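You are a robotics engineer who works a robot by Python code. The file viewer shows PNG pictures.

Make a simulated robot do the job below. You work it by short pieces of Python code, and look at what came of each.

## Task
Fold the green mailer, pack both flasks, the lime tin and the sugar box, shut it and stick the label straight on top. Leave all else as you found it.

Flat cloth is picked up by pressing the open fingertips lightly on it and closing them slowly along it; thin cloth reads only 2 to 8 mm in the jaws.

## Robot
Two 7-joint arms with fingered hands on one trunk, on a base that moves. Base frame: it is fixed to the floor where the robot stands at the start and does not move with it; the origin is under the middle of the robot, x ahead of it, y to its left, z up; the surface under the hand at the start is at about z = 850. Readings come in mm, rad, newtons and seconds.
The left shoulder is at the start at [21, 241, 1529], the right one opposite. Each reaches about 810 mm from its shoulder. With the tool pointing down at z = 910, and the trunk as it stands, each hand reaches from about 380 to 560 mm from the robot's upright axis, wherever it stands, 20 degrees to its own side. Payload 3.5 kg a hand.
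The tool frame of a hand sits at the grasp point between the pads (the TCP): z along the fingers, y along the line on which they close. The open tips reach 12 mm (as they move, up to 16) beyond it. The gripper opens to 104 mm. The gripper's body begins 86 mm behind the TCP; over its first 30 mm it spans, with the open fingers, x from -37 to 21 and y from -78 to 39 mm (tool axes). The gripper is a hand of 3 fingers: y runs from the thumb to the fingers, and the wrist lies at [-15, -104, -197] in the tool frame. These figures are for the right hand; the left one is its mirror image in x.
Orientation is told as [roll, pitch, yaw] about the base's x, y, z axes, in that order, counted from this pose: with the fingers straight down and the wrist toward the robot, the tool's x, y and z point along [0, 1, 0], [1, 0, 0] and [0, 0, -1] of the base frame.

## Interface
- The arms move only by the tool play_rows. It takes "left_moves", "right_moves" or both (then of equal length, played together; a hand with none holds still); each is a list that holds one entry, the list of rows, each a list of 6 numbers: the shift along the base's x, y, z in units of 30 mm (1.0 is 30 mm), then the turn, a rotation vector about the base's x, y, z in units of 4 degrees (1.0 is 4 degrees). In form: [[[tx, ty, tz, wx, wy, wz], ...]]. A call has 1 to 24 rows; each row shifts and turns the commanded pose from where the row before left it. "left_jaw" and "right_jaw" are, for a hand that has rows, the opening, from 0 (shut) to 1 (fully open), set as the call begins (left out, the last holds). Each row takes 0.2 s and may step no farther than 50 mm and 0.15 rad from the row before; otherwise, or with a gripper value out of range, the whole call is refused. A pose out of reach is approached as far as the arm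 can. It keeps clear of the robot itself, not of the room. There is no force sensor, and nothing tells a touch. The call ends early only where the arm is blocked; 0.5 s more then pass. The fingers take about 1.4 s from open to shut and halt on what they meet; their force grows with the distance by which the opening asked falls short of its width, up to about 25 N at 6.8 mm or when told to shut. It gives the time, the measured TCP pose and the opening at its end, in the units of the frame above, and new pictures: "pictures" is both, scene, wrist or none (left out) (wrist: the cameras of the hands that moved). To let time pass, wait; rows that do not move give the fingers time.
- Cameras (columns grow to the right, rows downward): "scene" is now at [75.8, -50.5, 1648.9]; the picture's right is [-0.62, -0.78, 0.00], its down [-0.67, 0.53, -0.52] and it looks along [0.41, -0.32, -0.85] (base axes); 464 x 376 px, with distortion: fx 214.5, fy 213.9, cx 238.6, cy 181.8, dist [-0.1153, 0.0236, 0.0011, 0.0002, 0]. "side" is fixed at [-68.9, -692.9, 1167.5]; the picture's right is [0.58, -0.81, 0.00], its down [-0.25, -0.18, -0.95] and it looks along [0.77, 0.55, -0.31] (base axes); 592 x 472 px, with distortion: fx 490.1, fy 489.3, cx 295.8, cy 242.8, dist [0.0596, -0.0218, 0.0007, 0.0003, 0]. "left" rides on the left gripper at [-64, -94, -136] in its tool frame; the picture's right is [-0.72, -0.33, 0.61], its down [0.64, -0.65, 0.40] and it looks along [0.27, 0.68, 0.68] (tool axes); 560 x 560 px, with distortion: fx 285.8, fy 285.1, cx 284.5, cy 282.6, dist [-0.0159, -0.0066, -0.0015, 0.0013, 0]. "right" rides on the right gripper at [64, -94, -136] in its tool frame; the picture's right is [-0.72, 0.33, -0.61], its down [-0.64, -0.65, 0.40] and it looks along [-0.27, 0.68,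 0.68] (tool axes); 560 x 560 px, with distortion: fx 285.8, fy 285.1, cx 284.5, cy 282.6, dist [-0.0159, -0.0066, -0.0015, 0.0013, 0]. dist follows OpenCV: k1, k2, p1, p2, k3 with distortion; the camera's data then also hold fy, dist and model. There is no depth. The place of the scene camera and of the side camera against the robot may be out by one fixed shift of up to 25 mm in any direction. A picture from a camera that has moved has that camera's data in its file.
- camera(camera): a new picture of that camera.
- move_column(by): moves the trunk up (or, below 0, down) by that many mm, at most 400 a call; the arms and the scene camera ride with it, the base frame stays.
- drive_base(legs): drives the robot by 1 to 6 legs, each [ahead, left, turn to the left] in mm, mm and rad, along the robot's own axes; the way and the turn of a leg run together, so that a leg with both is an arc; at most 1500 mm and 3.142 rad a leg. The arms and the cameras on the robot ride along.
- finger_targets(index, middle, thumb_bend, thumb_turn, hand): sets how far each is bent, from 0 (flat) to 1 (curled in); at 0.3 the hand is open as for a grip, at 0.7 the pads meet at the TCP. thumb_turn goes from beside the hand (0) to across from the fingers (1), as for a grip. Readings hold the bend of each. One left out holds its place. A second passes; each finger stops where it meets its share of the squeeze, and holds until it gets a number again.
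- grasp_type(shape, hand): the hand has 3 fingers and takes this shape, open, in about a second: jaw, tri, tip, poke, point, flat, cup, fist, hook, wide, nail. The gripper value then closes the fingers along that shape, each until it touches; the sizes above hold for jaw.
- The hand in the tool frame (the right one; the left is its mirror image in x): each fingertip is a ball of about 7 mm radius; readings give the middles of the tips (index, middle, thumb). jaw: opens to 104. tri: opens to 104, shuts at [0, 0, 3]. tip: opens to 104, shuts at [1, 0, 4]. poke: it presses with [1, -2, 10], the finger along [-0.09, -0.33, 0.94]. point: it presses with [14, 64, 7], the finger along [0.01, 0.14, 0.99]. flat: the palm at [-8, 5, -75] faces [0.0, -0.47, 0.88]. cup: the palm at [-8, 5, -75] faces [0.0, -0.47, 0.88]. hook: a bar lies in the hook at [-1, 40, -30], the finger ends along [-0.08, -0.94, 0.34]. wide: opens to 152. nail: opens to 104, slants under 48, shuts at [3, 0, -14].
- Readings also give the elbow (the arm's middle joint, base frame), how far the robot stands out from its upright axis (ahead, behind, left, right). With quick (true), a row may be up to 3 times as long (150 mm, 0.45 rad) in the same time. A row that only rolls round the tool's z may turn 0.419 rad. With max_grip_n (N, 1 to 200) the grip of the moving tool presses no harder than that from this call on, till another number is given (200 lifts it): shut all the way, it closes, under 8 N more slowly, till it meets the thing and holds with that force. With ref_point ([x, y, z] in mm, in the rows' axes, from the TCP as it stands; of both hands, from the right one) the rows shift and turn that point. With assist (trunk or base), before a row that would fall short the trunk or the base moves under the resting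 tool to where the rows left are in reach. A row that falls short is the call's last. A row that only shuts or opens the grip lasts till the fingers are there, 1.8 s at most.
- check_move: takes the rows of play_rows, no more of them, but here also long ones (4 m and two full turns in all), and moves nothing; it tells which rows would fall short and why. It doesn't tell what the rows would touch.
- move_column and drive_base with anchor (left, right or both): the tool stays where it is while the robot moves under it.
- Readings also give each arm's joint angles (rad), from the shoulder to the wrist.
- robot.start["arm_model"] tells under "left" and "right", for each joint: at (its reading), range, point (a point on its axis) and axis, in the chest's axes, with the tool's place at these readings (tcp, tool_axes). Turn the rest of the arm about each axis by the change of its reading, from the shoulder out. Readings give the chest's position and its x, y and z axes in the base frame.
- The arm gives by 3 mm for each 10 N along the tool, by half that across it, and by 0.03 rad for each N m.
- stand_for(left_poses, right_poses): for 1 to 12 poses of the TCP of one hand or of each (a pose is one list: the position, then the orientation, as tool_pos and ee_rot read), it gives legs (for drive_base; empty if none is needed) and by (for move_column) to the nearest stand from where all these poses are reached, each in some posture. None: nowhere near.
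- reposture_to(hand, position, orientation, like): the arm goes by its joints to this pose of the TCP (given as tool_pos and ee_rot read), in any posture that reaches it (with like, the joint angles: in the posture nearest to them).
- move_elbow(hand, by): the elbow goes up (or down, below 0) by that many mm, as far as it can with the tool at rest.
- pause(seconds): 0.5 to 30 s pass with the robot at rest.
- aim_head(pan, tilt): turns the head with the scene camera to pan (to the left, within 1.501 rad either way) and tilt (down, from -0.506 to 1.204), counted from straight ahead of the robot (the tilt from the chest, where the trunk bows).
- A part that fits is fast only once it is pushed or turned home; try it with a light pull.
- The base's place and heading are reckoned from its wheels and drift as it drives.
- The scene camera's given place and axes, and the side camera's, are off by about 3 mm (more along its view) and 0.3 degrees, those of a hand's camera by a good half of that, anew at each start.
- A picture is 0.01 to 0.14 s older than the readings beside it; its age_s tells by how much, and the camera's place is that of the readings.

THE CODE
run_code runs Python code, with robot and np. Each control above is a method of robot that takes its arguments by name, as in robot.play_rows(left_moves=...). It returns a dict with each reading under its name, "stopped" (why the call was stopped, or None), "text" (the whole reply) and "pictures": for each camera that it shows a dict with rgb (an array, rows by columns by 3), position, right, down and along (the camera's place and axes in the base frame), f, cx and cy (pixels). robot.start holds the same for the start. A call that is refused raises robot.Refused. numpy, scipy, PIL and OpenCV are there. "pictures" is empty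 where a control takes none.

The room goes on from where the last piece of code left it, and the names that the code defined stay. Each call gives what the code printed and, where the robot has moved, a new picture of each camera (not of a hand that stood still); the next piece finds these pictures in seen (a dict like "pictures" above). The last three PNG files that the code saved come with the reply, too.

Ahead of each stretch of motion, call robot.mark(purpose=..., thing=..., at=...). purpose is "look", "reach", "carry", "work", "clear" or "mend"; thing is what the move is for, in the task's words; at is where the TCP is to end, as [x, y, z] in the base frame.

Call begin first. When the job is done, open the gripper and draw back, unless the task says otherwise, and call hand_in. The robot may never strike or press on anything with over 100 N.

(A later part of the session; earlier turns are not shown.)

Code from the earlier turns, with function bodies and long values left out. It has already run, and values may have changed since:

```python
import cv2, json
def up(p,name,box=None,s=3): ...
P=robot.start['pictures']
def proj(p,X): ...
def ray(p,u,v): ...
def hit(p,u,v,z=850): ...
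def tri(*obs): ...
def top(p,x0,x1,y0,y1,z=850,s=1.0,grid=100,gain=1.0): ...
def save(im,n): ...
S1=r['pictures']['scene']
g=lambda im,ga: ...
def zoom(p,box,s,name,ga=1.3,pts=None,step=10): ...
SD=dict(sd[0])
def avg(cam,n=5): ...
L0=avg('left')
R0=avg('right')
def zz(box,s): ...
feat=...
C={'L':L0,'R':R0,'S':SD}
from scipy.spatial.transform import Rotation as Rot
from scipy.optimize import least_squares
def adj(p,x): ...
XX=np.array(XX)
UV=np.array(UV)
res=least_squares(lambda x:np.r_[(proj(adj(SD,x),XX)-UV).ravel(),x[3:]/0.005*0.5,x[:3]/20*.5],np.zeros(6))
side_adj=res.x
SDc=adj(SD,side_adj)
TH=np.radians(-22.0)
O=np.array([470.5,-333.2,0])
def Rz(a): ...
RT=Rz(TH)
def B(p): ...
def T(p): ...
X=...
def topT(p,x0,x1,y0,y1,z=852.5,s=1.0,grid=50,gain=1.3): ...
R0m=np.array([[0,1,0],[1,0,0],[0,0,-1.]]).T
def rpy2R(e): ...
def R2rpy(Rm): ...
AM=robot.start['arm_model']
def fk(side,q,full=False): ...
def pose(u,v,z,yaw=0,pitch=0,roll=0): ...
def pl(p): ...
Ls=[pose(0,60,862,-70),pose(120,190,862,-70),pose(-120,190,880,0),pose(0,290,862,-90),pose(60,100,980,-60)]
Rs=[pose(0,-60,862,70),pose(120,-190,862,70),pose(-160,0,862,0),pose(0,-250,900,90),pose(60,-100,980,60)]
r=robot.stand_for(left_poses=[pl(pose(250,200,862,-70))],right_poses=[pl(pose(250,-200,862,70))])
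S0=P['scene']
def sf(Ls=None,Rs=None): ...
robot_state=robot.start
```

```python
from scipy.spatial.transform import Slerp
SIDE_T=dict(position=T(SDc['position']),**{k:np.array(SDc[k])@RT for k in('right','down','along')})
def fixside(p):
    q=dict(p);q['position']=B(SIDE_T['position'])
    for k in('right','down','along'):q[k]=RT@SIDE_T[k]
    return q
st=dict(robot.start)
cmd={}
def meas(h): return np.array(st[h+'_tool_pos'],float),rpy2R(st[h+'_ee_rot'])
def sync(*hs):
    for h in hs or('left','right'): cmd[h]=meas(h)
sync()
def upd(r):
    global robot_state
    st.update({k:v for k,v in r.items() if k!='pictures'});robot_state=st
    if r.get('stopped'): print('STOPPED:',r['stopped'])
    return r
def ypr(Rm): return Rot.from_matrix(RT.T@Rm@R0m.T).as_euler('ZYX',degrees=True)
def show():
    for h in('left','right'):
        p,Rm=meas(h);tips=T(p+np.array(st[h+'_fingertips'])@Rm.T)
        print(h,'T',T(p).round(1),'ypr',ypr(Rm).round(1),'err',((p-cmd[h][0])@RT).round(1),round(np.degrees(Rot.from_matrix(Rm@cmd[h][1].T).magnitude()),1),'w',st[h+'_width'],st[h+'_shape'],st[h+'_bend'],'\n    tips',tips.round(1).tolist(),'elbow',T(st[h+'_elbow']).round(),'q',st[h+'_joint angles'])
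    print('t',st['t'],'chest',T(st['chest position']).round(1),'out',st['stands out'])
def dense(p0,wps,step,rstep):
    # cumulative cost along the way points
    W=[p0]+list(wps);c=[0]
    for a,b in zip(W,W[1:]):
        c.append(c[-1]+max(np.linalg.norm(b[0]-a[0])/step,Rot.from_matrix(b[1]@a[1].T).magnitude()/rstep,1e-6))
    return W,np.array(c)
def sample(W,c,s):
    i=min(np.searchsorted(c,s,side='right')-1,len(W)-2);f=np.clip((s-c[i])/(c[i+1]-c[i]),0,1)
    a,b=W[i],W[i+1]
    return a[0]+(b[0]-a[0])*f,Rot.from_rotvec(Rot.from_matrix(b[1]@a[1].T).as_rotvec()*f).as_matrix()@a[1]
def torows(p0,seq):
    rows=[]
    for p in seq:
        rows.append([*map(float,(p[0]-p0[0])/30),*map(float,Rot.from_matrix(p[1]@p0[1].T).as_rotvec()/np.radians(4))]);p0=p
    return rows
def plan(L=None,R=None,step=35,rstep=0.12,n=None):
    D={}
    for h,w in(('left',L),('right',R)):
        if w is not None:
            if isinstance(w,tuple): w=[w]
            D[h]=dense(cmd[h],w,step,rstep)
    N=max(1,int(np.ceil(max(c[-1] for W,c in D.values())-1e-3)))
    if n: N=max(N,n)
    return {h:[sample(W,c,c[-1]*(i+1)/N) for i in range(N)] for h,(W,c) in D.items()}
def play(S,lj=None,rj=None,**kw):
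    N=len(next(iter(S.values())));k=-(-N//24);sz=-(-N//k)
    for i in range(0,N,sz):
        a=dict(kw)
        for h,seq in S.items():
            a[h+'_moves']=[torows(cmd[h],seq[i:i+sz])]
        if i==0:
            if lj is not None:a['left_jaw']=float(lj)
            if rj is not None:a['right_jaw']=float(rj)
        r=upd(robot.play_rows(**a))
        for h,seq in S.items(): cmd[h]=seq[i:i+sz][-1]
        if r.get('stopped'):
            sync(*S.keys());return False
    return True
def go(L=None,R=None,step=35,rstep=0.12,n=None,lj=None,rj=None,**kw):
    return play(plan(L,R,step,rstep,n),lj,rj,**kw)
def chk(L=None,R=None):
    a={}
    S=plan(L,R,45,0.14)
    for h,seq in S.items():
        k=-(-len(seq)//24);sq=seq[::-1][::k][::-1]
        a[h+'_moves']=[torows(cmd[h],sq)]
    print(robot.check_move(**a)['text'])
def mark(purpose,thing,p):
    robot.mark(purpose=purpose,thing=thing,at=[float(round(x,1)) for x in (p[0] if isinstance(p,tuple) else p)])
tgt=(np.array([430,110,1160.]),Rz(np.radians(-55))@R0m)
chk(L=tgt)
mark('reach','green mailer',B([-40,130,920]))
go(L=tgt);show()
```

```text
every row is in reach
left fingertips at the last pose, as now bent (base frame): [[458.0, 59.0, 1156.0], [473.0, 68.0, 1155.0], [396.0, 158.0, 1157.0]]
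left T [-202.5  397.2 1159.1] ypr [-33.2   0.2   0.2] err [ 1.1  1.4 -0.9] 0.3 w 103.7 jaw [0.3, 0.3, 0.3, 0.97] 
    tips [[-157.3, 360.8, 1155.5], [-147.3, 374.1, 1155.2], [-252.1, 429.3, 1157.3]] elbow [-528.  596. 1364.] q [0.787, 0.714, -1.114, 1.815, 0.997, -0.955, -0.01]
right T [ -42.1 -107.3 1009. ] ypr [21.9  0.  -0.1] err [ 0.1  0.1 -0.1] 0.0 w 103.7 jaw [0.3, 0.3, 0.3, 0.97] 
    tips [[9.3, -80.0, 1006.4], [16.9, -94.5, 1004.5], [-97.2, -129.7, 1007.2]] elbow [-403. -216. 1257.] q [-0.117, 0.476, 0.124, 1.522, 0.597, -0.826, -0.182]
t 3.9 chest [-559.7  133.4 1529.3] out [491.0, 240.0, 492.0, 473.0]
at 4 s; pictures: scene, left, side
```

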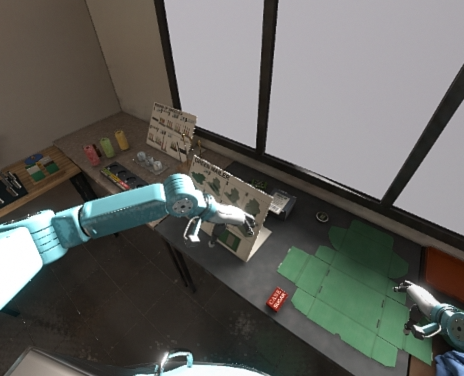

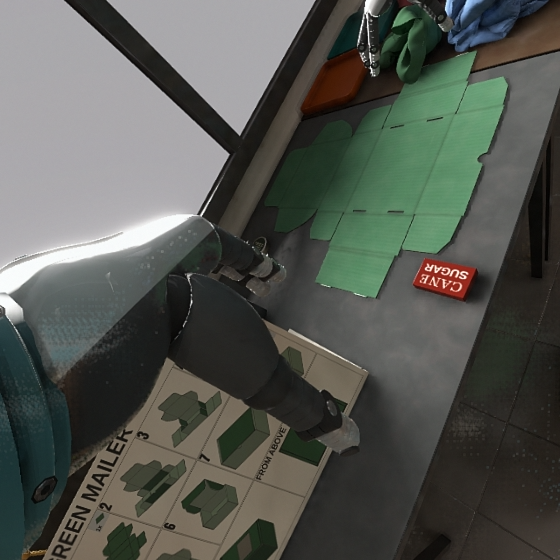

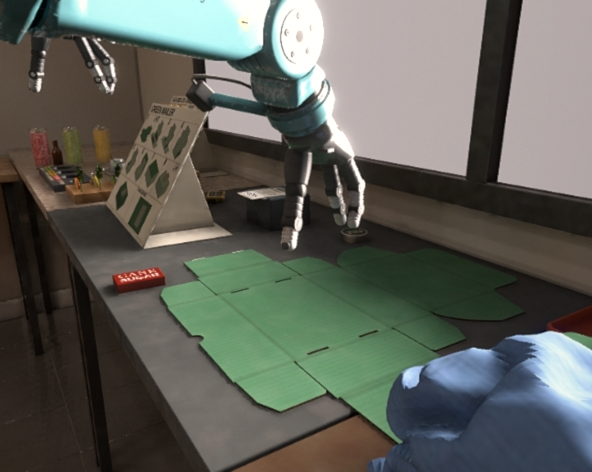

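```python
L1=avg('left',6)
im=np.rot90(g(L1['rgb'],1.4)[300:560,30:380],-1)
up(np.ascontiguousarray(im),'a.png',None,4)
zoom(L1,(340,0,520,130),7,'b.png',1.5)
# card rectified from the head camera
def plane_img(p,o,ex,ey,w,h,s,ga=1.4):
    a,b=np.meshgrid(np.arange(0,w,1/s),np.arange(0,h,1/s))
    X=np.array(o)+a[...,None]*np.array(ex)+b[...,None]*np.array(ey)
    uv=proj(p,B(X.reshape(-1,3))).reshape(a.shape+(2,)).astype(np.float32)
    return g(cv2.remap(p['rgb'],uv[...,0],uv[...,1],cv2.INTER_CUBIC),ga)
X,e=tri((SDc,152.5,103.5),(S1,194.5,155.5));print('card top left',T(X),e)
X2,e=tri((SDc,208,112),(S1,273,197));print('card top right',T(X2),e)
print(T(hit(SDc,143.5,247.5,851)),T(hit(SDc,106.5,205,851)))
c0=np.array([-10,830,1170.]);ey=np.array([-110+10,0,850-1170.]);ey/=np.linalg.norm(ey)
save(np.vstack([plane_img(S0,c0,[0,-1,0],ey,460,350,2),plane_img(L1,c0,[0,-1,0],ey,460,350,2)]),'c.png')
```

```text
card top left [  56.30014987  823.48211172 1105.13891621] [8.2, 8.2]
card top right [  40.92769118  408.6108978  1104.63393358] [7.4, 7.4]
[-106.09450585  406.06594187  851.        ] [-86.27349692 813.83788054 851.        ]
at 4 s; pictures: a.png, b.png, c.png
```

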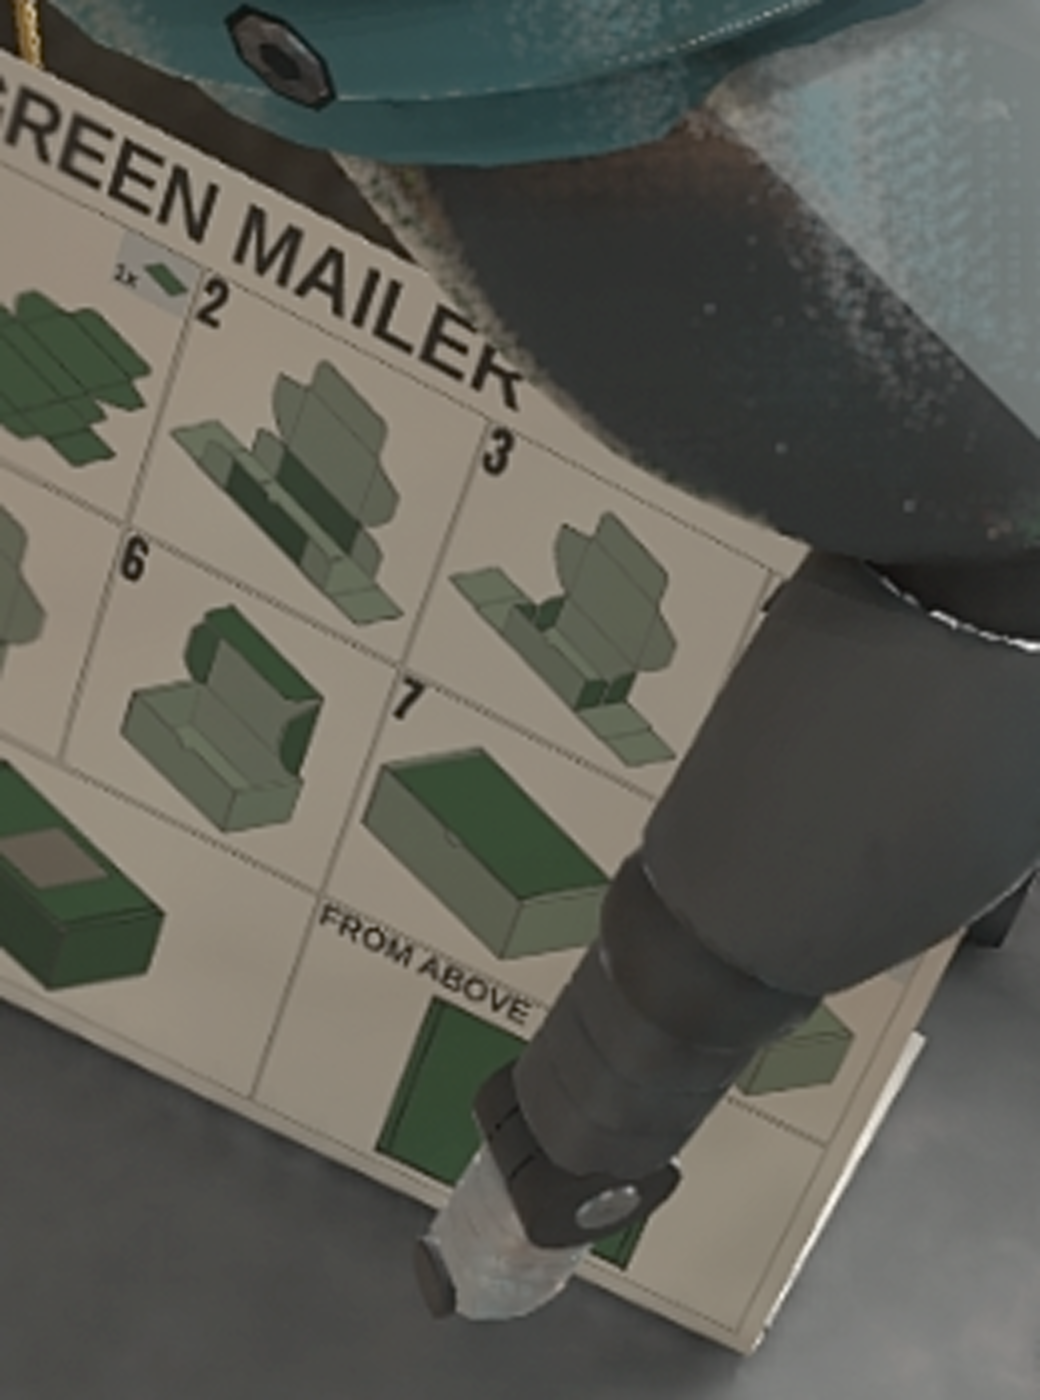

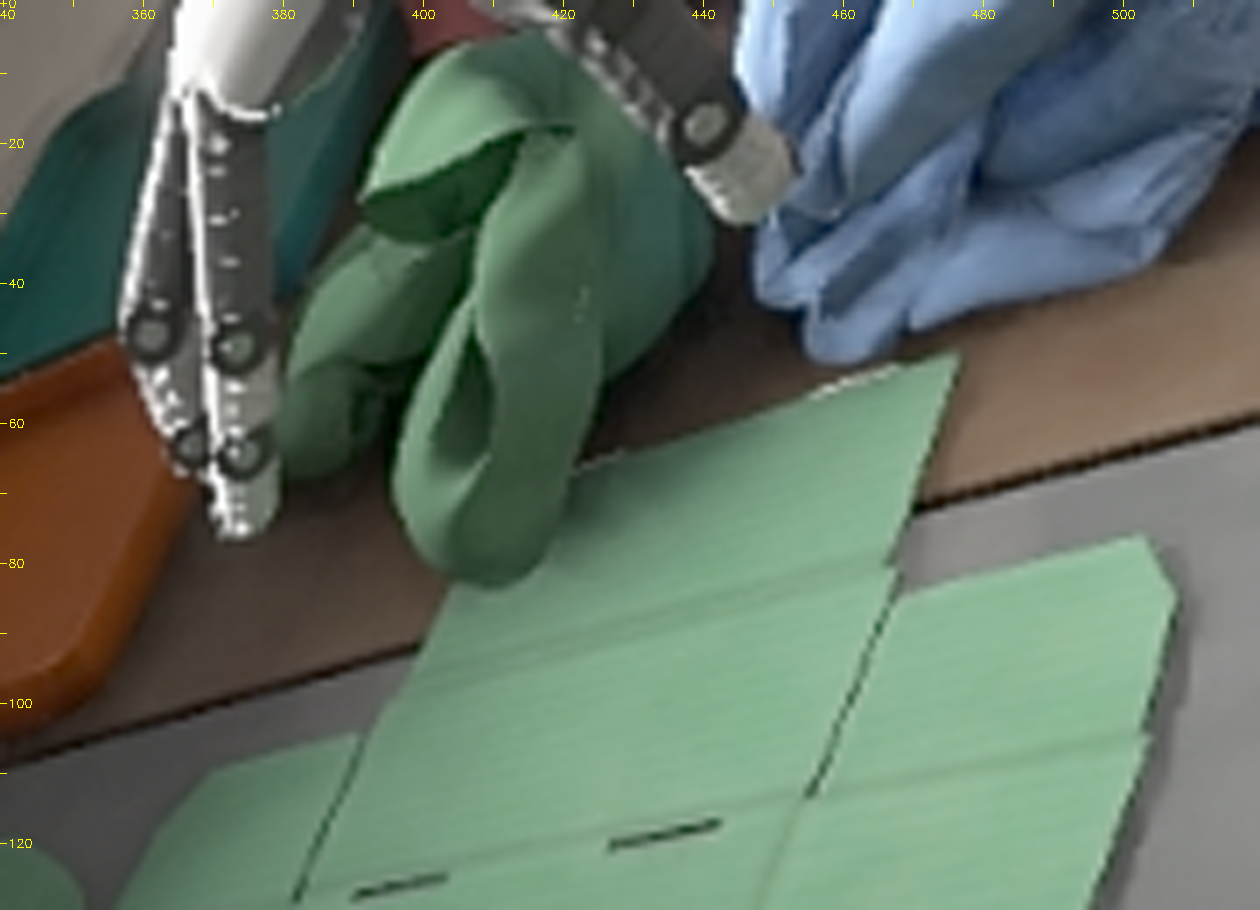

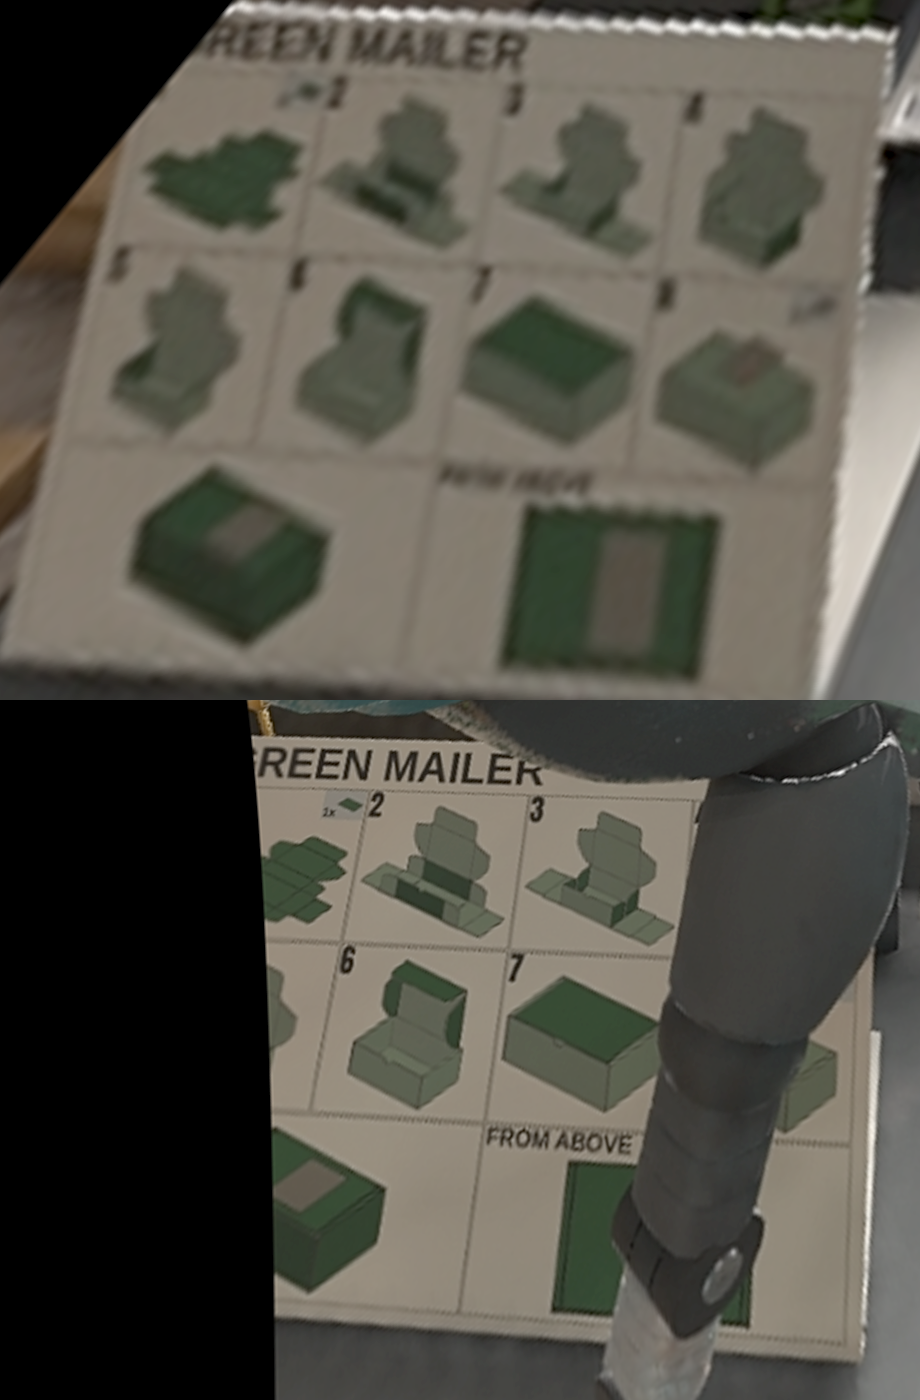

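```python
def leg_to(u,v,hd=0):
    s=st['robot x, y, heading'];c=TH+np.radians(hd)-s[2]
    d=Rz(s[2])[:2,:2].T@(B([u,v,0])[:2]-np.array(s[:2]))
    V=np.eye(2) if abs(c)<1e-4 else np.array([[np.sin(c),-(1-np.cos(c))],[1-np.cos(c),np.sin(c)]])/c
    return [*map(float,np.linalg.solve(V,d)),float(c)]
lg=leg_to(-475,20);print(lg)
mark('reach','green mailer',B([-45,130,930]))
r=upd(robot.drive_base(legs=[lg],anchor='right'));sync();show();print(st['robot x, y, heading'],T([*st['robot x, y, heading'][:2],0]))
if not r['stopped']:
    r=upd(robot.move_column(by=-230,anchor='right'));sync();show();print(st['chest axes'],st['trunk travel left (down, up)'])
    r=upd(robot.aim_head(pan=0.0,tilt=0.85))
```

```text
[62.12775301174367, -129.72301154855282, -0.3849724354387525]
left T [ -45.7  125.5 1159. ] ypr [-55.5   0.2   0.3] err [0. 0. 0.] 0.0 w 103.7 jaw [0.3, 0.3, 0.3, 0.97] 
    tips [[-17.7, 74.8, 1155.4], [-3.4, 83.3, 1155.1], [-79.3, 174.2, 1157.2]] elbow [-273.  434. 1364.] q [0.787, 0.712, -1.114, 1.815, 0.993, -0.958, -0.007]
right T [ -44.4 -110.6 1009.4] ypr [21.6 -0.2  0.1] err [0. 0. 0.] 0.0 w 103.7 jaw [0.3, 0.3, 0.3, 0.97] 
    tips [[7.2, -83.6, 1007.0], [14.7, -98.2, 1005.1], [-99.7, -132.7, 1007.4]] elbow [-403. -243. 1233.] q [0.096, 0.087, -0.309, 1.522, 0.171, -0.939, -0.099]
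t 7.7 chest [-475.2   16.9 1529.1] out [512.0, 240.0, 492.0, 317.0]
[36.6, -138.0, -0.385] [-475.42828153   18.44448753    0.        ]
left T [-44.4 125.1 930.6] ypr [-55.5   0.2   0.3] err [0. 0. 0.] 0.0 w 103.7 jaw [0.3, 0.3, 0.3, 0.97] 
    tips [[-16.4, 74.3, 927.0], [-2.1, 82.8, 926.7], [-78.0, 173.7, 928.8]] elbow [-275.  430. 1108.] q [0.688, 0.693, -0.941, 1.909, 0.913, -1.065, -0.03]
right T [ -44.2 -110.5 1009.6] ypr [21.6 -0.2  0.1] err [0. 0. 0.] 0.0 w 103.7 jaw [0.3, 0.3, 0.3, 0.97] 
    tips [[7.4, -83.5, 1007.2], [14.9, -98.1, 1005.3], [-99.5, -132.6, 1007.6]] elbow [-326. -235. 1018.] q [0.342, 0.063, -0.271, 2.183, 0.192, -1.778, 0.01]
t 11.7 chest [-453.2   15.9 1300. ] out [512.0, 240.0, 490.0, 310.0]
[[0.923, -0.3793, -0.065], [0.3801, 0.9249, 0.0], [0.0602, -0.0247, 0.9979]] [-393.0, 361.0]
at 13 s; pictures: scene, right, left, side
```

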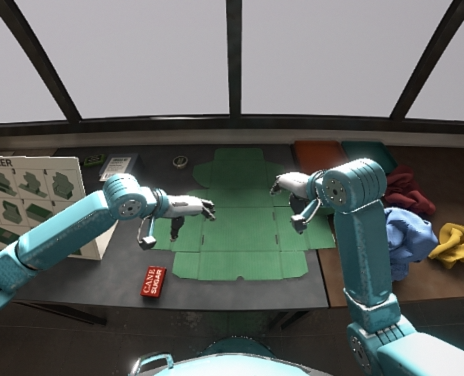

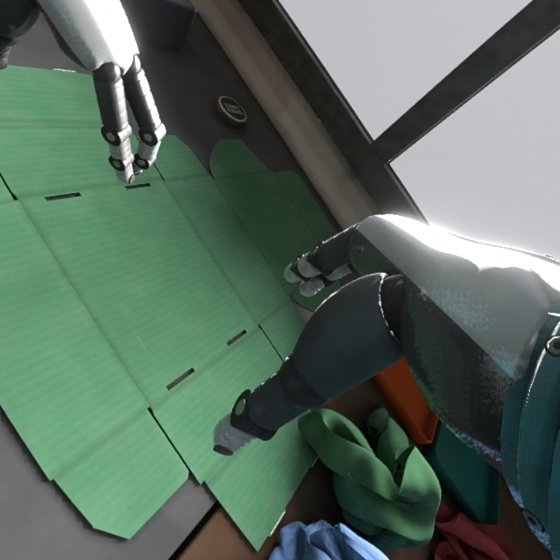

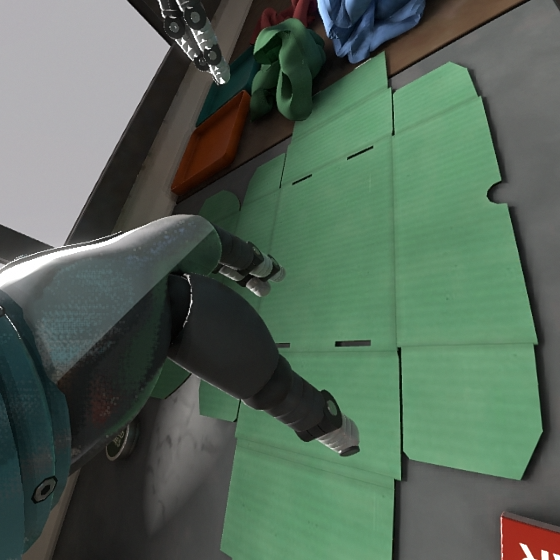

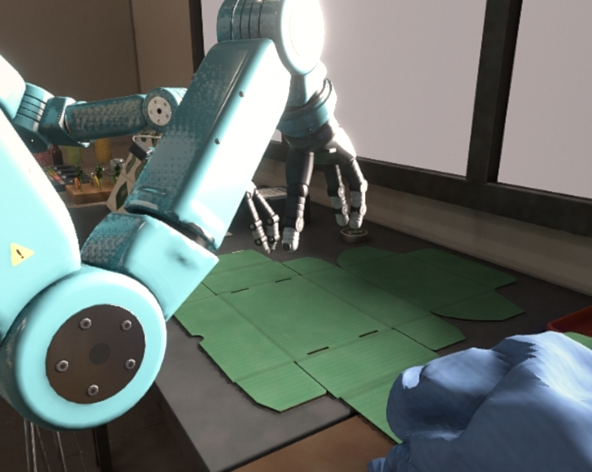

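```python
def mir(P_,s): return [(u,v*s) for u,v in P_]
PAN={'base':(None,None,[(-76.7,-114),(-76.7,114),(76.7,114),(76.7,-114)])}
PAN['front']=('base',((-76.7,0),(0,1)),[(-76.7,-112),(-76.7,112),(-156.5,112.5),(-156.5,13),(-149,9),(-146,0),(-149,-9),(-156.5,-13),(-156.5,-112.5)])
PAN['back']=('base',((76.7,0),(0,-1)),[(76.7,-112),(76.7,112),(157,112),(157,-112)])
PAN['lid']=('back',((157,0),(0,-1)),[(157,-105),(157,105),(307,105),(307,-105)])
PAN['flap']=('lid',((307,0),(0,-1)),[(307,-100),(307,100),(366,100),(378,95),(383,83),(383,-83),(378,-95),(366,-100)])
for n,s in(('L',1),('R',-1)):
    PAN['earF'+n]=('front',((0,112*s),(s,0)),mir([(-80,112),(-80,181),(-83,184),(-139,184),(-152,159),(-154,112)],s))
    PAN['earB'+n]=('back',((0,112*s),(s,0)),mir([(80,112),(80,181),(83,184),(139.5,184),(152,159),(154.5,112)],s))
    PAN['out'+n]=('base',((0,114*s),(s,0)),mir([(-78,114),(78,114),(78,196),(-78,196)],s))
    PAN['roll'+n]=('out'+n,((0,195.5*s),(s,0)),mir([(-74,195.5),(74,195.5),(74,202),(-74,202)],s))
    PAN['in'+n]=('roll'+n,((0,202*s),(s,0)),mir([(-74,202),(74,202),(71,281.5),(54,281.5),(52,284.5),(28,284.5),(26,281.5),(-26,281.5),(-28,284.5),(-52,284.5),(-54,281.5),(-71,281.5)],s))
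    PAN['wing'+n]=('lid',((0,105*s),(s,0)),mir([(159,105),(163,122),(175,140),(196,159),(222,176),(276,176),(300,105)],s))
box=dict(u=0.,v=0.,yaw=0.,z=852.5,**{k:0. for k in PAN if k!='base'})
def ptf(name,b):
    par,h,_=PAN[name]
    if par is None: return Rz(np.radians(b['yaw'])),np.array([b['u'],b['v'],b['z']])
    Rp,tp=ptf(par,b);p=np.array([*h[0],-1.0]);Ri=Rot.from_rotvec(np.array([*h[1],0.])*np.radians(b[name])).as_matrix()
    return Rp@Ri,Rp@(p-Ri@p)+tp
def pp(name,pts,b=None):
    Rm,t=ptf(name,b or box);pts=np.atleast_2d(np.array(pts,float))
    if pts.shape[1]==2: pts=np.c_[pts,np.zeros(len(pts))]
    return (pts@Rm.T+t).squeeze()
SLOTS=[[(su*25,sv*106.5),(su*56,sv*106.5),(su*56,sv*111),(su*25,sv*111)] for su in(1,-1) for sv in(1,-1)]
def over(p,bx=None,s=2,name=None,ga=1.3,b=None,only=None,pts=None):
    h,w=p['rgb'].shape[:2];bx=bx or(0,0,w,h)
    im=zoom(p,bx,s,None,ga,pts=None if pts is None else B(pts),step=10 if s>=4 else 20)
    polys=[(k,PAN[k][2]) for k in PAN if only is None or k in only]+([('base',q) for q in SLOTS] if only is None or 'base' in only else [])
    for k,poly in polys:
        Q=pp(k,poly,b);Q=np.vstack([np.linspace(Q[i],Q[(i+1)%len(Q)],6) for i in range(len(Q))])
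        uv=proj(p,B(Q))
        if (uv<-5000).any(): continue
        uv=((uv-[bx[0],bx[1]]+.5)*s*16).astype(np.int32)
        cv2.polylines(im,[uv],True,(255,60,255),1,cv2.LINE_AA,4)
    if name: save(im,name)
    return im
L2=avg('left');R2=avg('right');S2=avg('scene')
over(L2,(200,30,560,560),2.5,'a.png');over(R2,(0,40,340,560),2.5,'b.png');over(S2,(130,130,350,310),5,'c.png')
```

```text
at 13 s; pictures: a.png, b.png, c.png
```

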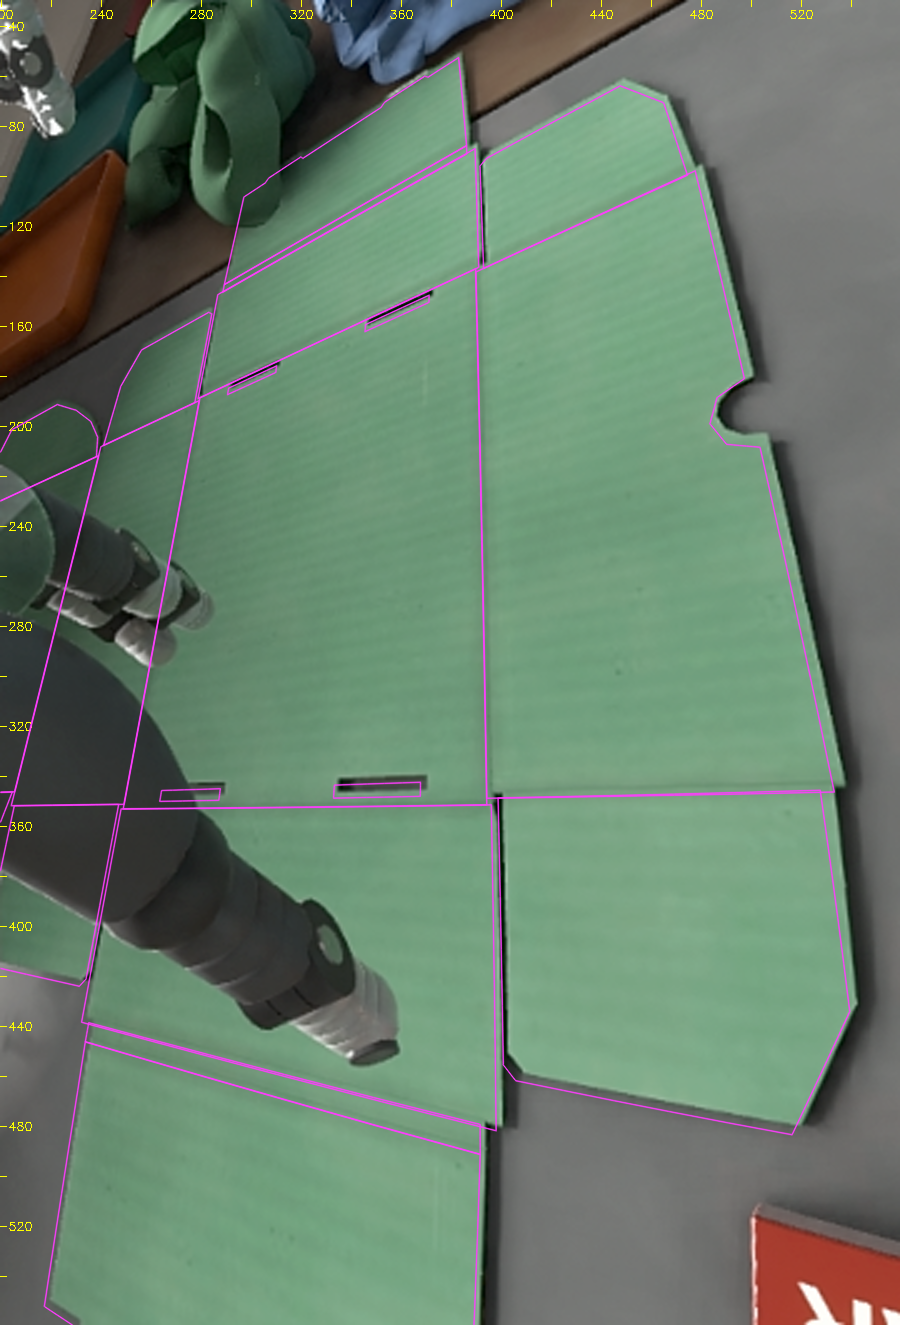

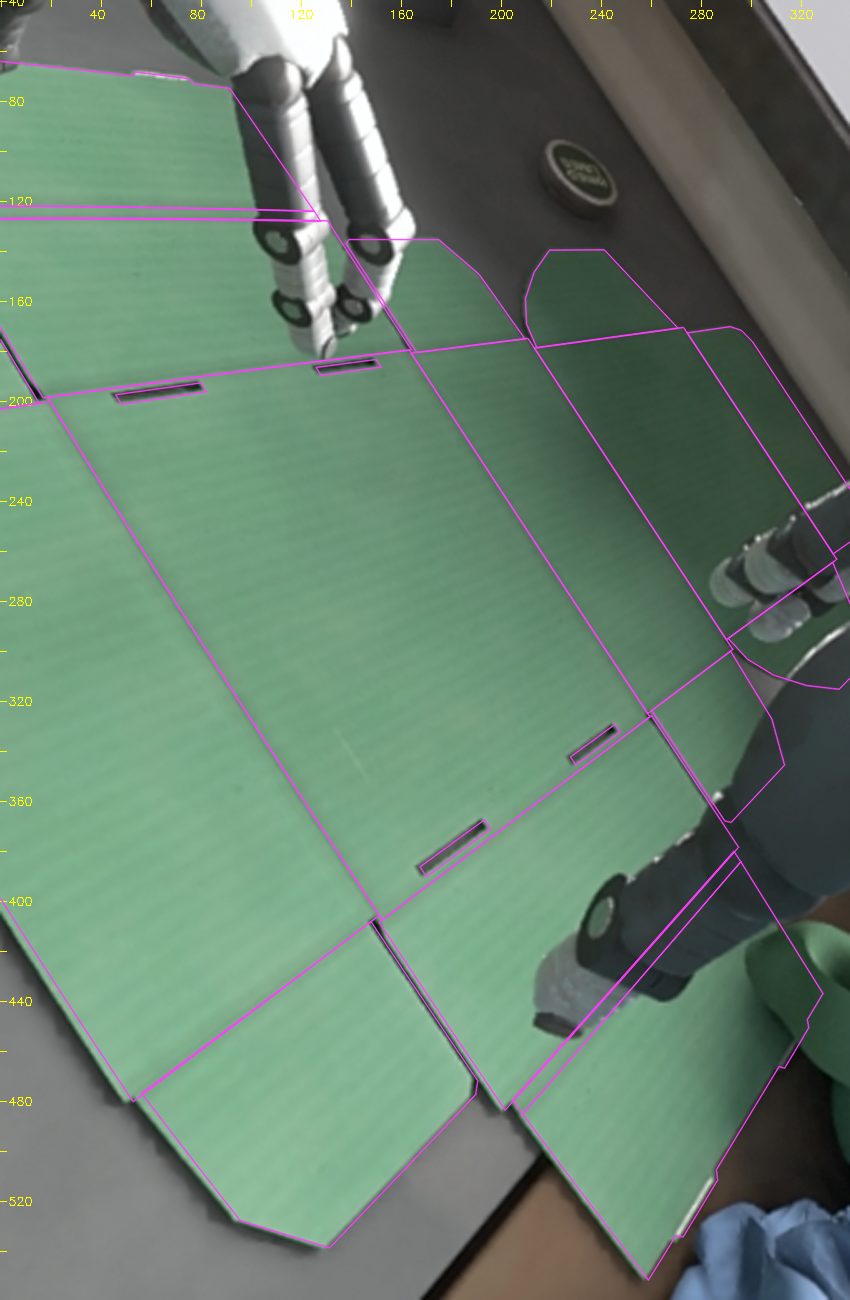

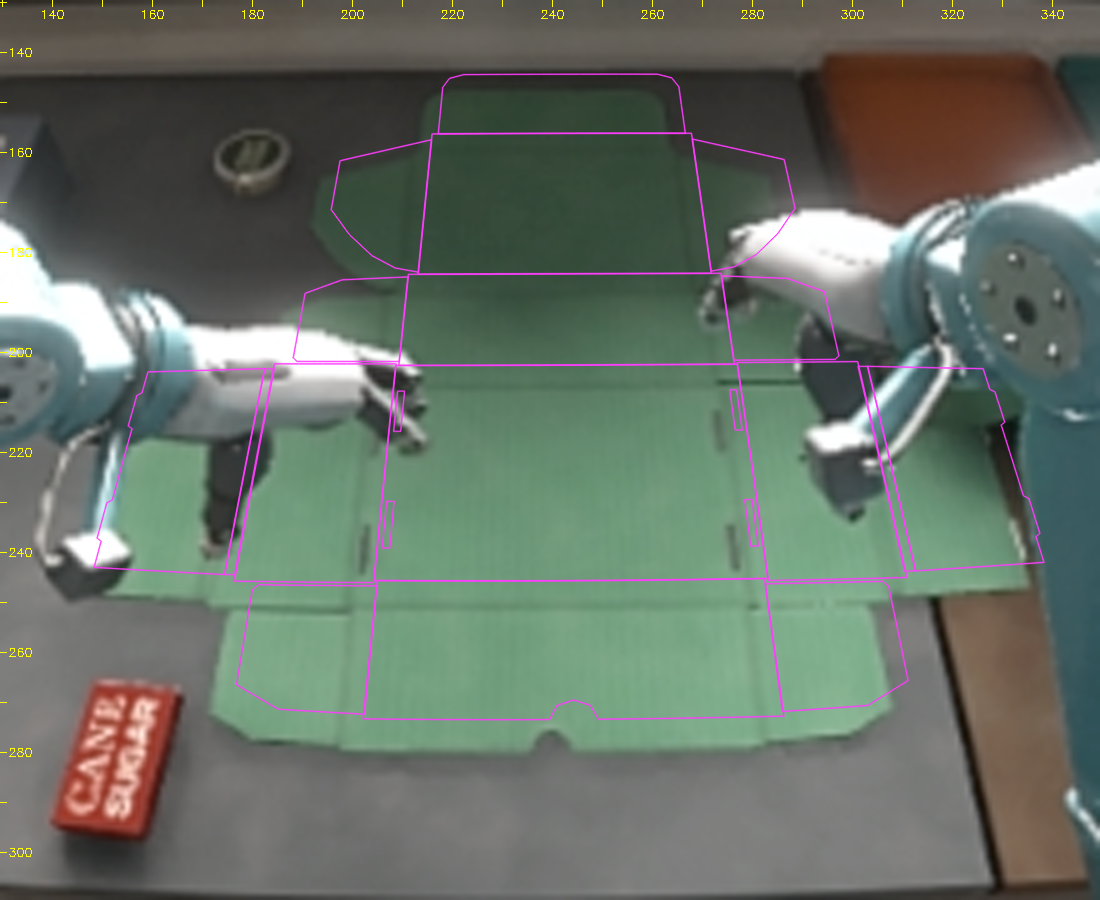

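```python
z5=zz((130,130),5)
pts=[((-156.5,112.5),(342,750)),((-156.5,-112.5),(765,747)),((-146,0),(552,730)),((-40.5,108.8),(365,549)),((-40.5,-108.8),(734,548)),((40.5,-108.8),(719,431)),((-71,-281.5),(1030,590)),((-139,184),(210,712)),((-139,-184),(891,707)),((222,176),(311,226)),((276,176),(319,176))]
XX=np.array([B([*a,852.5]) for a,b in pts]+[B([287.8,230.3,866.6])]);UV=np.array([z5(*b) for a,b in pts]+[z5(252,155)])
res=least_squares(lambda x:np.r_[(proj(adj(S2,x),XX)-UV).ravel(),x[3:]/0.005*0.3,x[:3]/20*.3],np.zeros(6))
print(res.x.round(4),np.abs(res.fun[:-6]).max())
h0=st['robot x, y, heading'][2]
SC_OFF=Rz(h0).T@res.x[:3];SC_ROT=Rz(h0).T@res.x[3:]
def fixscene(p):
    h=st['robot x, y, heading'][2];return adj(p,np.r_[Rz(h)@SC_OFF,Rz(h)@SC_ROT])
def cam(c,n=4):
    p=avg(c,n)
    return fixscene(p) if c=='scene' else fixside(p) if c=='side' else p
S2c=fixscene(S2)
over(S2c,(60,130,350,310),4,'a.png',1.6)
a=zoom(L2,(310,400,380,470),9,None,1.5);b=zoom(L2,(225,235,295,305),9,None,1.5)
c=zoom(R2,(105,130,175,200),9,None,1.5);d=zoom(fixside(avg('side')),(250,195,320,265),9,None,1.5)
save(np.vstack([np.hstack([a,b]),np.hstack([c,d])]),'b.png')
```

```text
[ 1.06242e+01 -1.33425e+01  1.90270e+00 -4.10000e-03  4.00000e-04
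 -3.70000e-03] 0.6113669086627453
at 13 s; pictures: a.png, b.png
```

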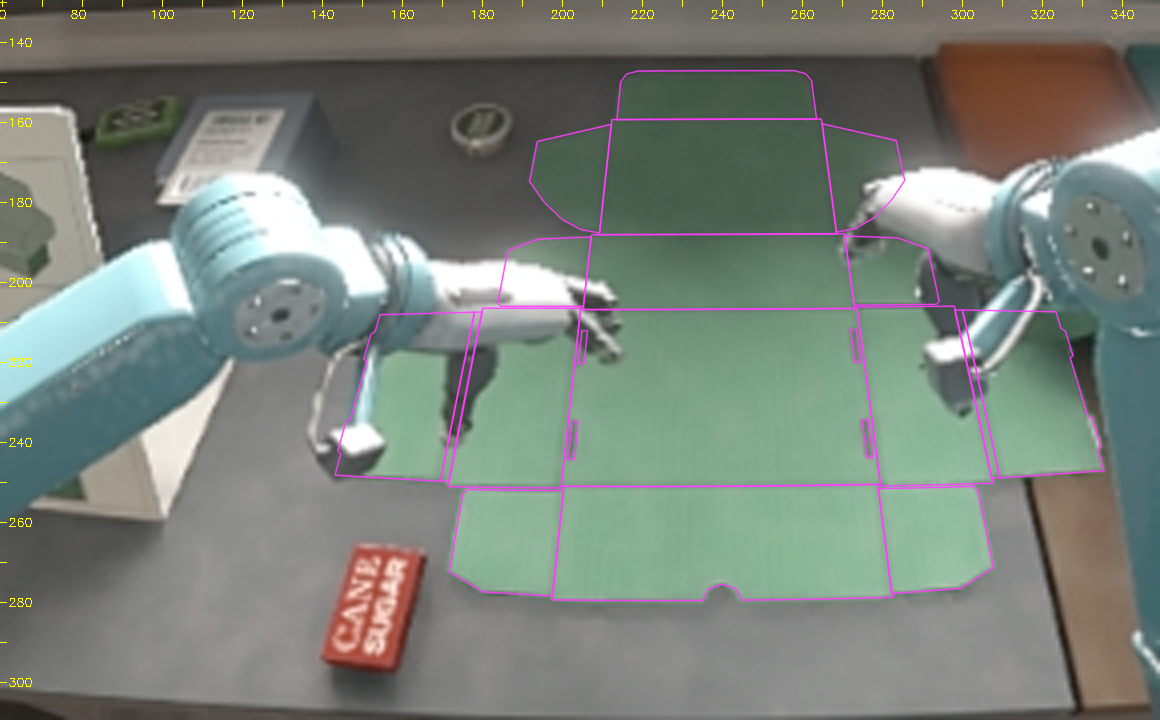

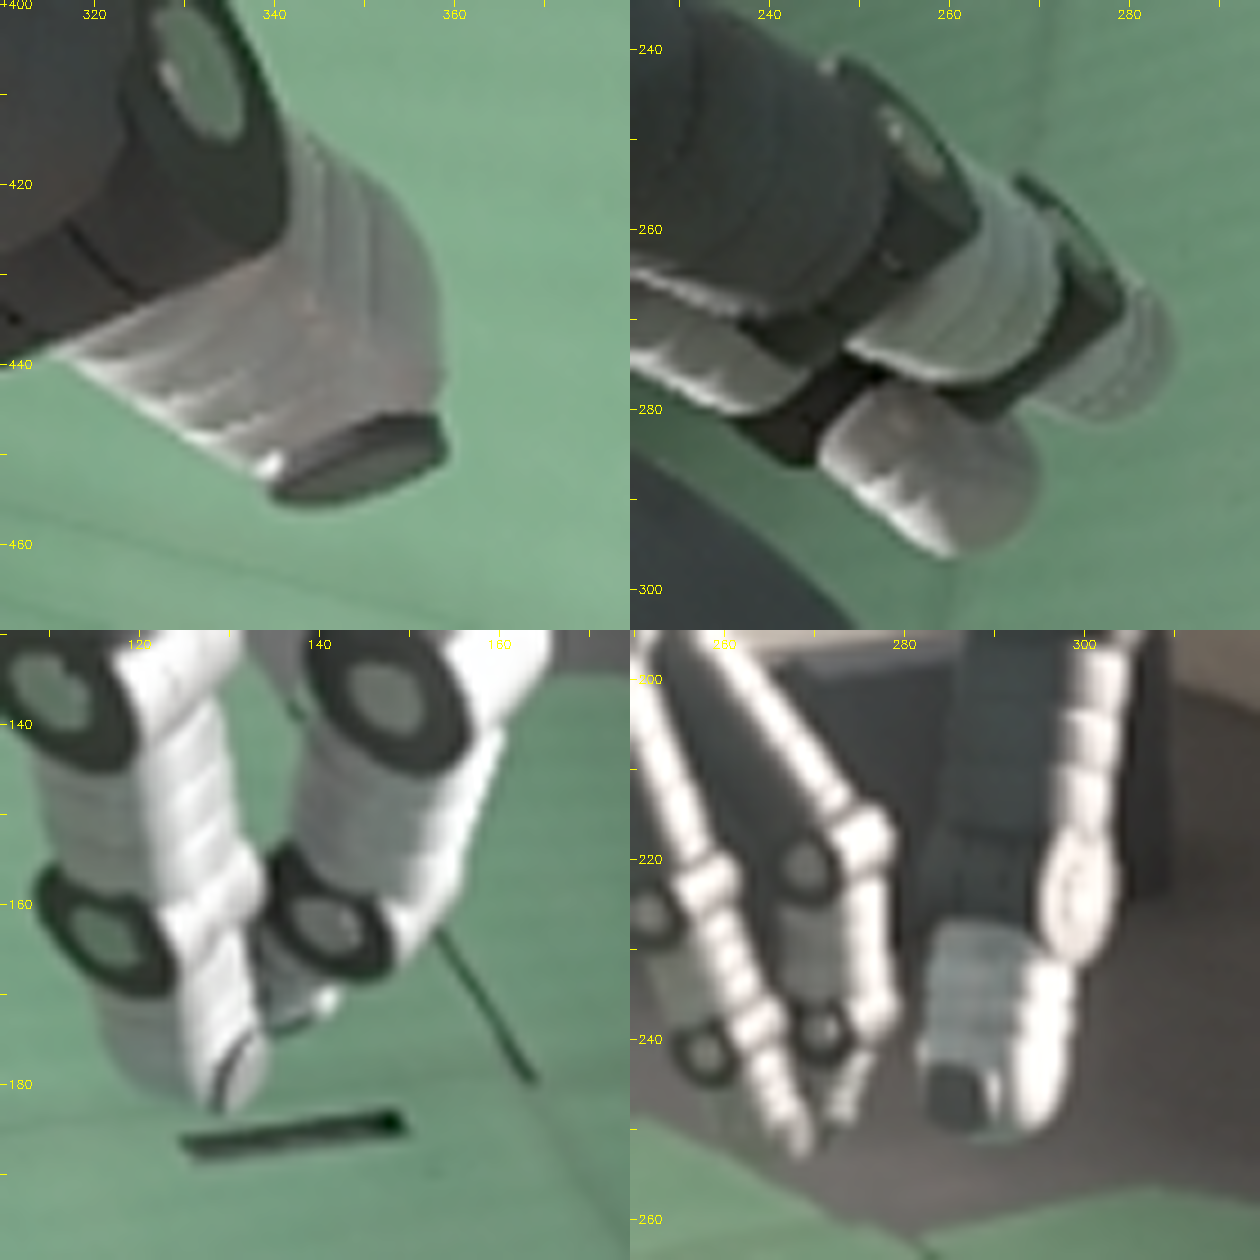

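```python
def fixscene(p):
    return adj(p,np.r_[Rz(h0)@SC_OFF,Rz(st['robot x, y, heading'][2])@SC_ROT])
Lt=pose(15,62,875,-70);Rt=pose(-150,-50,905,20,-15)
chk(L=Lt,R=Rt)
mark('reach','green mailer front wall',Rt)
upd(robot.grasp_type(shape='nail',hand='right'));show()
go(L=Lt,R=Rt,lj=0.6,rj=0.42,step=25);show()
```

```text
every row is in reach
left fingertips at the last pose, as now bent (base frame): [[499.0, -339.0, 871.0], [516.0, -341.0, 870.0], [509.0, -222.0, 872.0]]
right fingertips at the last pose, as now bent (base frame): [[370.0, -320.0, 917.0], [371.0, -337.0, 916.0], [257.0, -322.0, 888.0]]
left T [-44.5 125.  930.1] ypr [-55.5   0.2   0.3] err [-0.1 -0.  -0.5] 0.0 w 103.7 jaw [0.3, 0.3, 0.3, 0.97] 
    tips [[-16.5, 74.3, 926.5], [-2.2, 82.8, 926.2], [-78.1, 173.7, 928.3]] elbow [-275.  430. 1108.] q [0.688, 0.693, -0.941, 1.908, 0.913, -1.063, -0.03]
right T [ -44.3 -111.3 1009.9] ypr [21.6 -0.1  0.1] err [-0.1 -0.8  0.3] 0.1 w 97.5 nail [0.31, 0.9, 0.3, 0.97] 
    tips [[9.2, -89.9, 1008.5], [-43.7, -120.9, 1051.2], [-99.6, -133.4, 1008.0]] elbow [-329. -234. 1015.] q [0.34, 0.063, -0.271, 2.182, 0.192, -1.777, 0.01]
t 13.7 chest [-453.5   15.9 1300. ] out [499.0, 240.0, 490.0, 310.0]
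left T [ 15.   64.2 874.4] ypr [-70.1   0.1  -0.2] err [ 0.   2.2 -0.6] 0.2 w 60.7 jaw [0.46, 0.46, 0.48, 1.0] 
    tips [[22.1, 26.8, 870.8], [38.4, 32.1, 870.4], [1.2, 101.4, 871.7]] elbow [-221.  344. 1100.] q [0.833, 0.384, -1.033, 1.347, 1.15, -0.972, -0.555]
right T [-148.3  -47.4  904.1] ypr [ 19.9 -15.1   0.1] err [ 1.7  2.6 -0.9] 0.1 w 41.0 nail [0.67, 0.94, 0.41, 1.0] 
    tips [[-129.3, -37.8, 925.0], [-160.2, -61.8, 949.0], [-177.5, -57.0, 910.8]] elbow [-506. -273. 1010.] q [-0.258, 0.229, -0.604, 2.278, -0.271, -1.014, 0.323]
t 15.7 chest [-454.1   16.8 1297.7] out [533.0, 240.0, 408.0, 362.0]
at 16 s; pictures: scene, right, left, side
```

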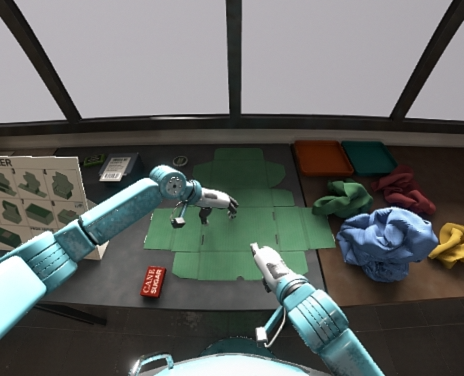

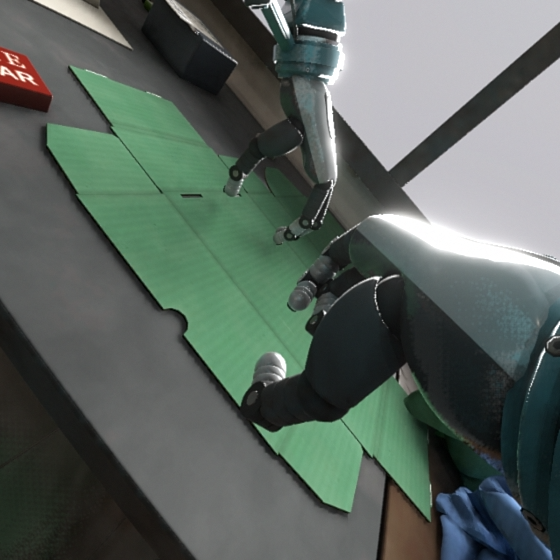

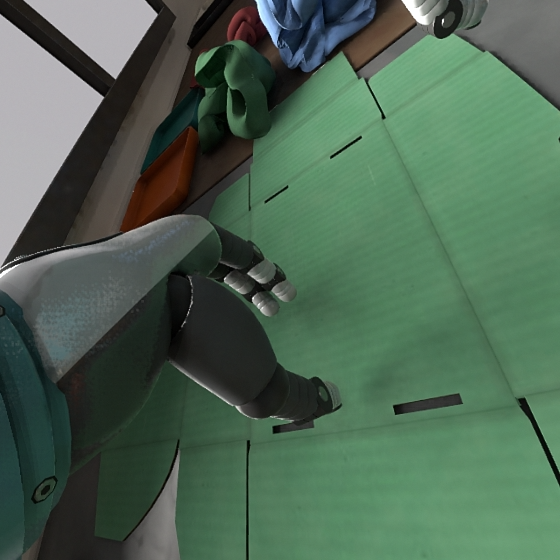

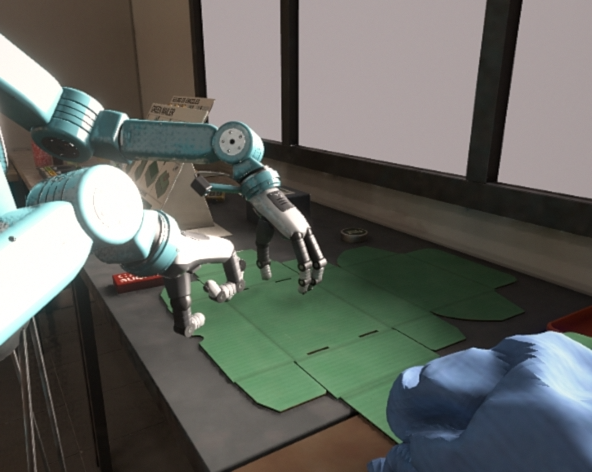

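```python
print(st['right_fingertips'],st['left_fingertips'])
def tips(h):
    p,Rm=meas(h);return T(p+np.array(st[h+'_fingertips'])@Rm.T)
sd=cam('side');rr=cam('right');ll=cam('left')
zoom(sd,(160,245,260,345),11,'a.png',1.6,pts=B(tips('right')))
zoom(rr,(230,260,350,445),6,'b.png',1.6,pts=B(tips('right')))
print(T(rr['position']),T(sd['position']))
```

```text
[[2.6, 25.9, -14.7], [-9.4, -3.8, -47.5], [1.0, -27.9, -14.5]] [[-6.1, 37.6, 3.6], [11.0, 38.1, 3.9], [-0.3, -39.7, 2.7]]
[-290.1719112   -31.38569661 1008.8       ] [-349.66520138 -543.26244923 1166.22032296]
at 16 s; pictures: a.png, b.png
```

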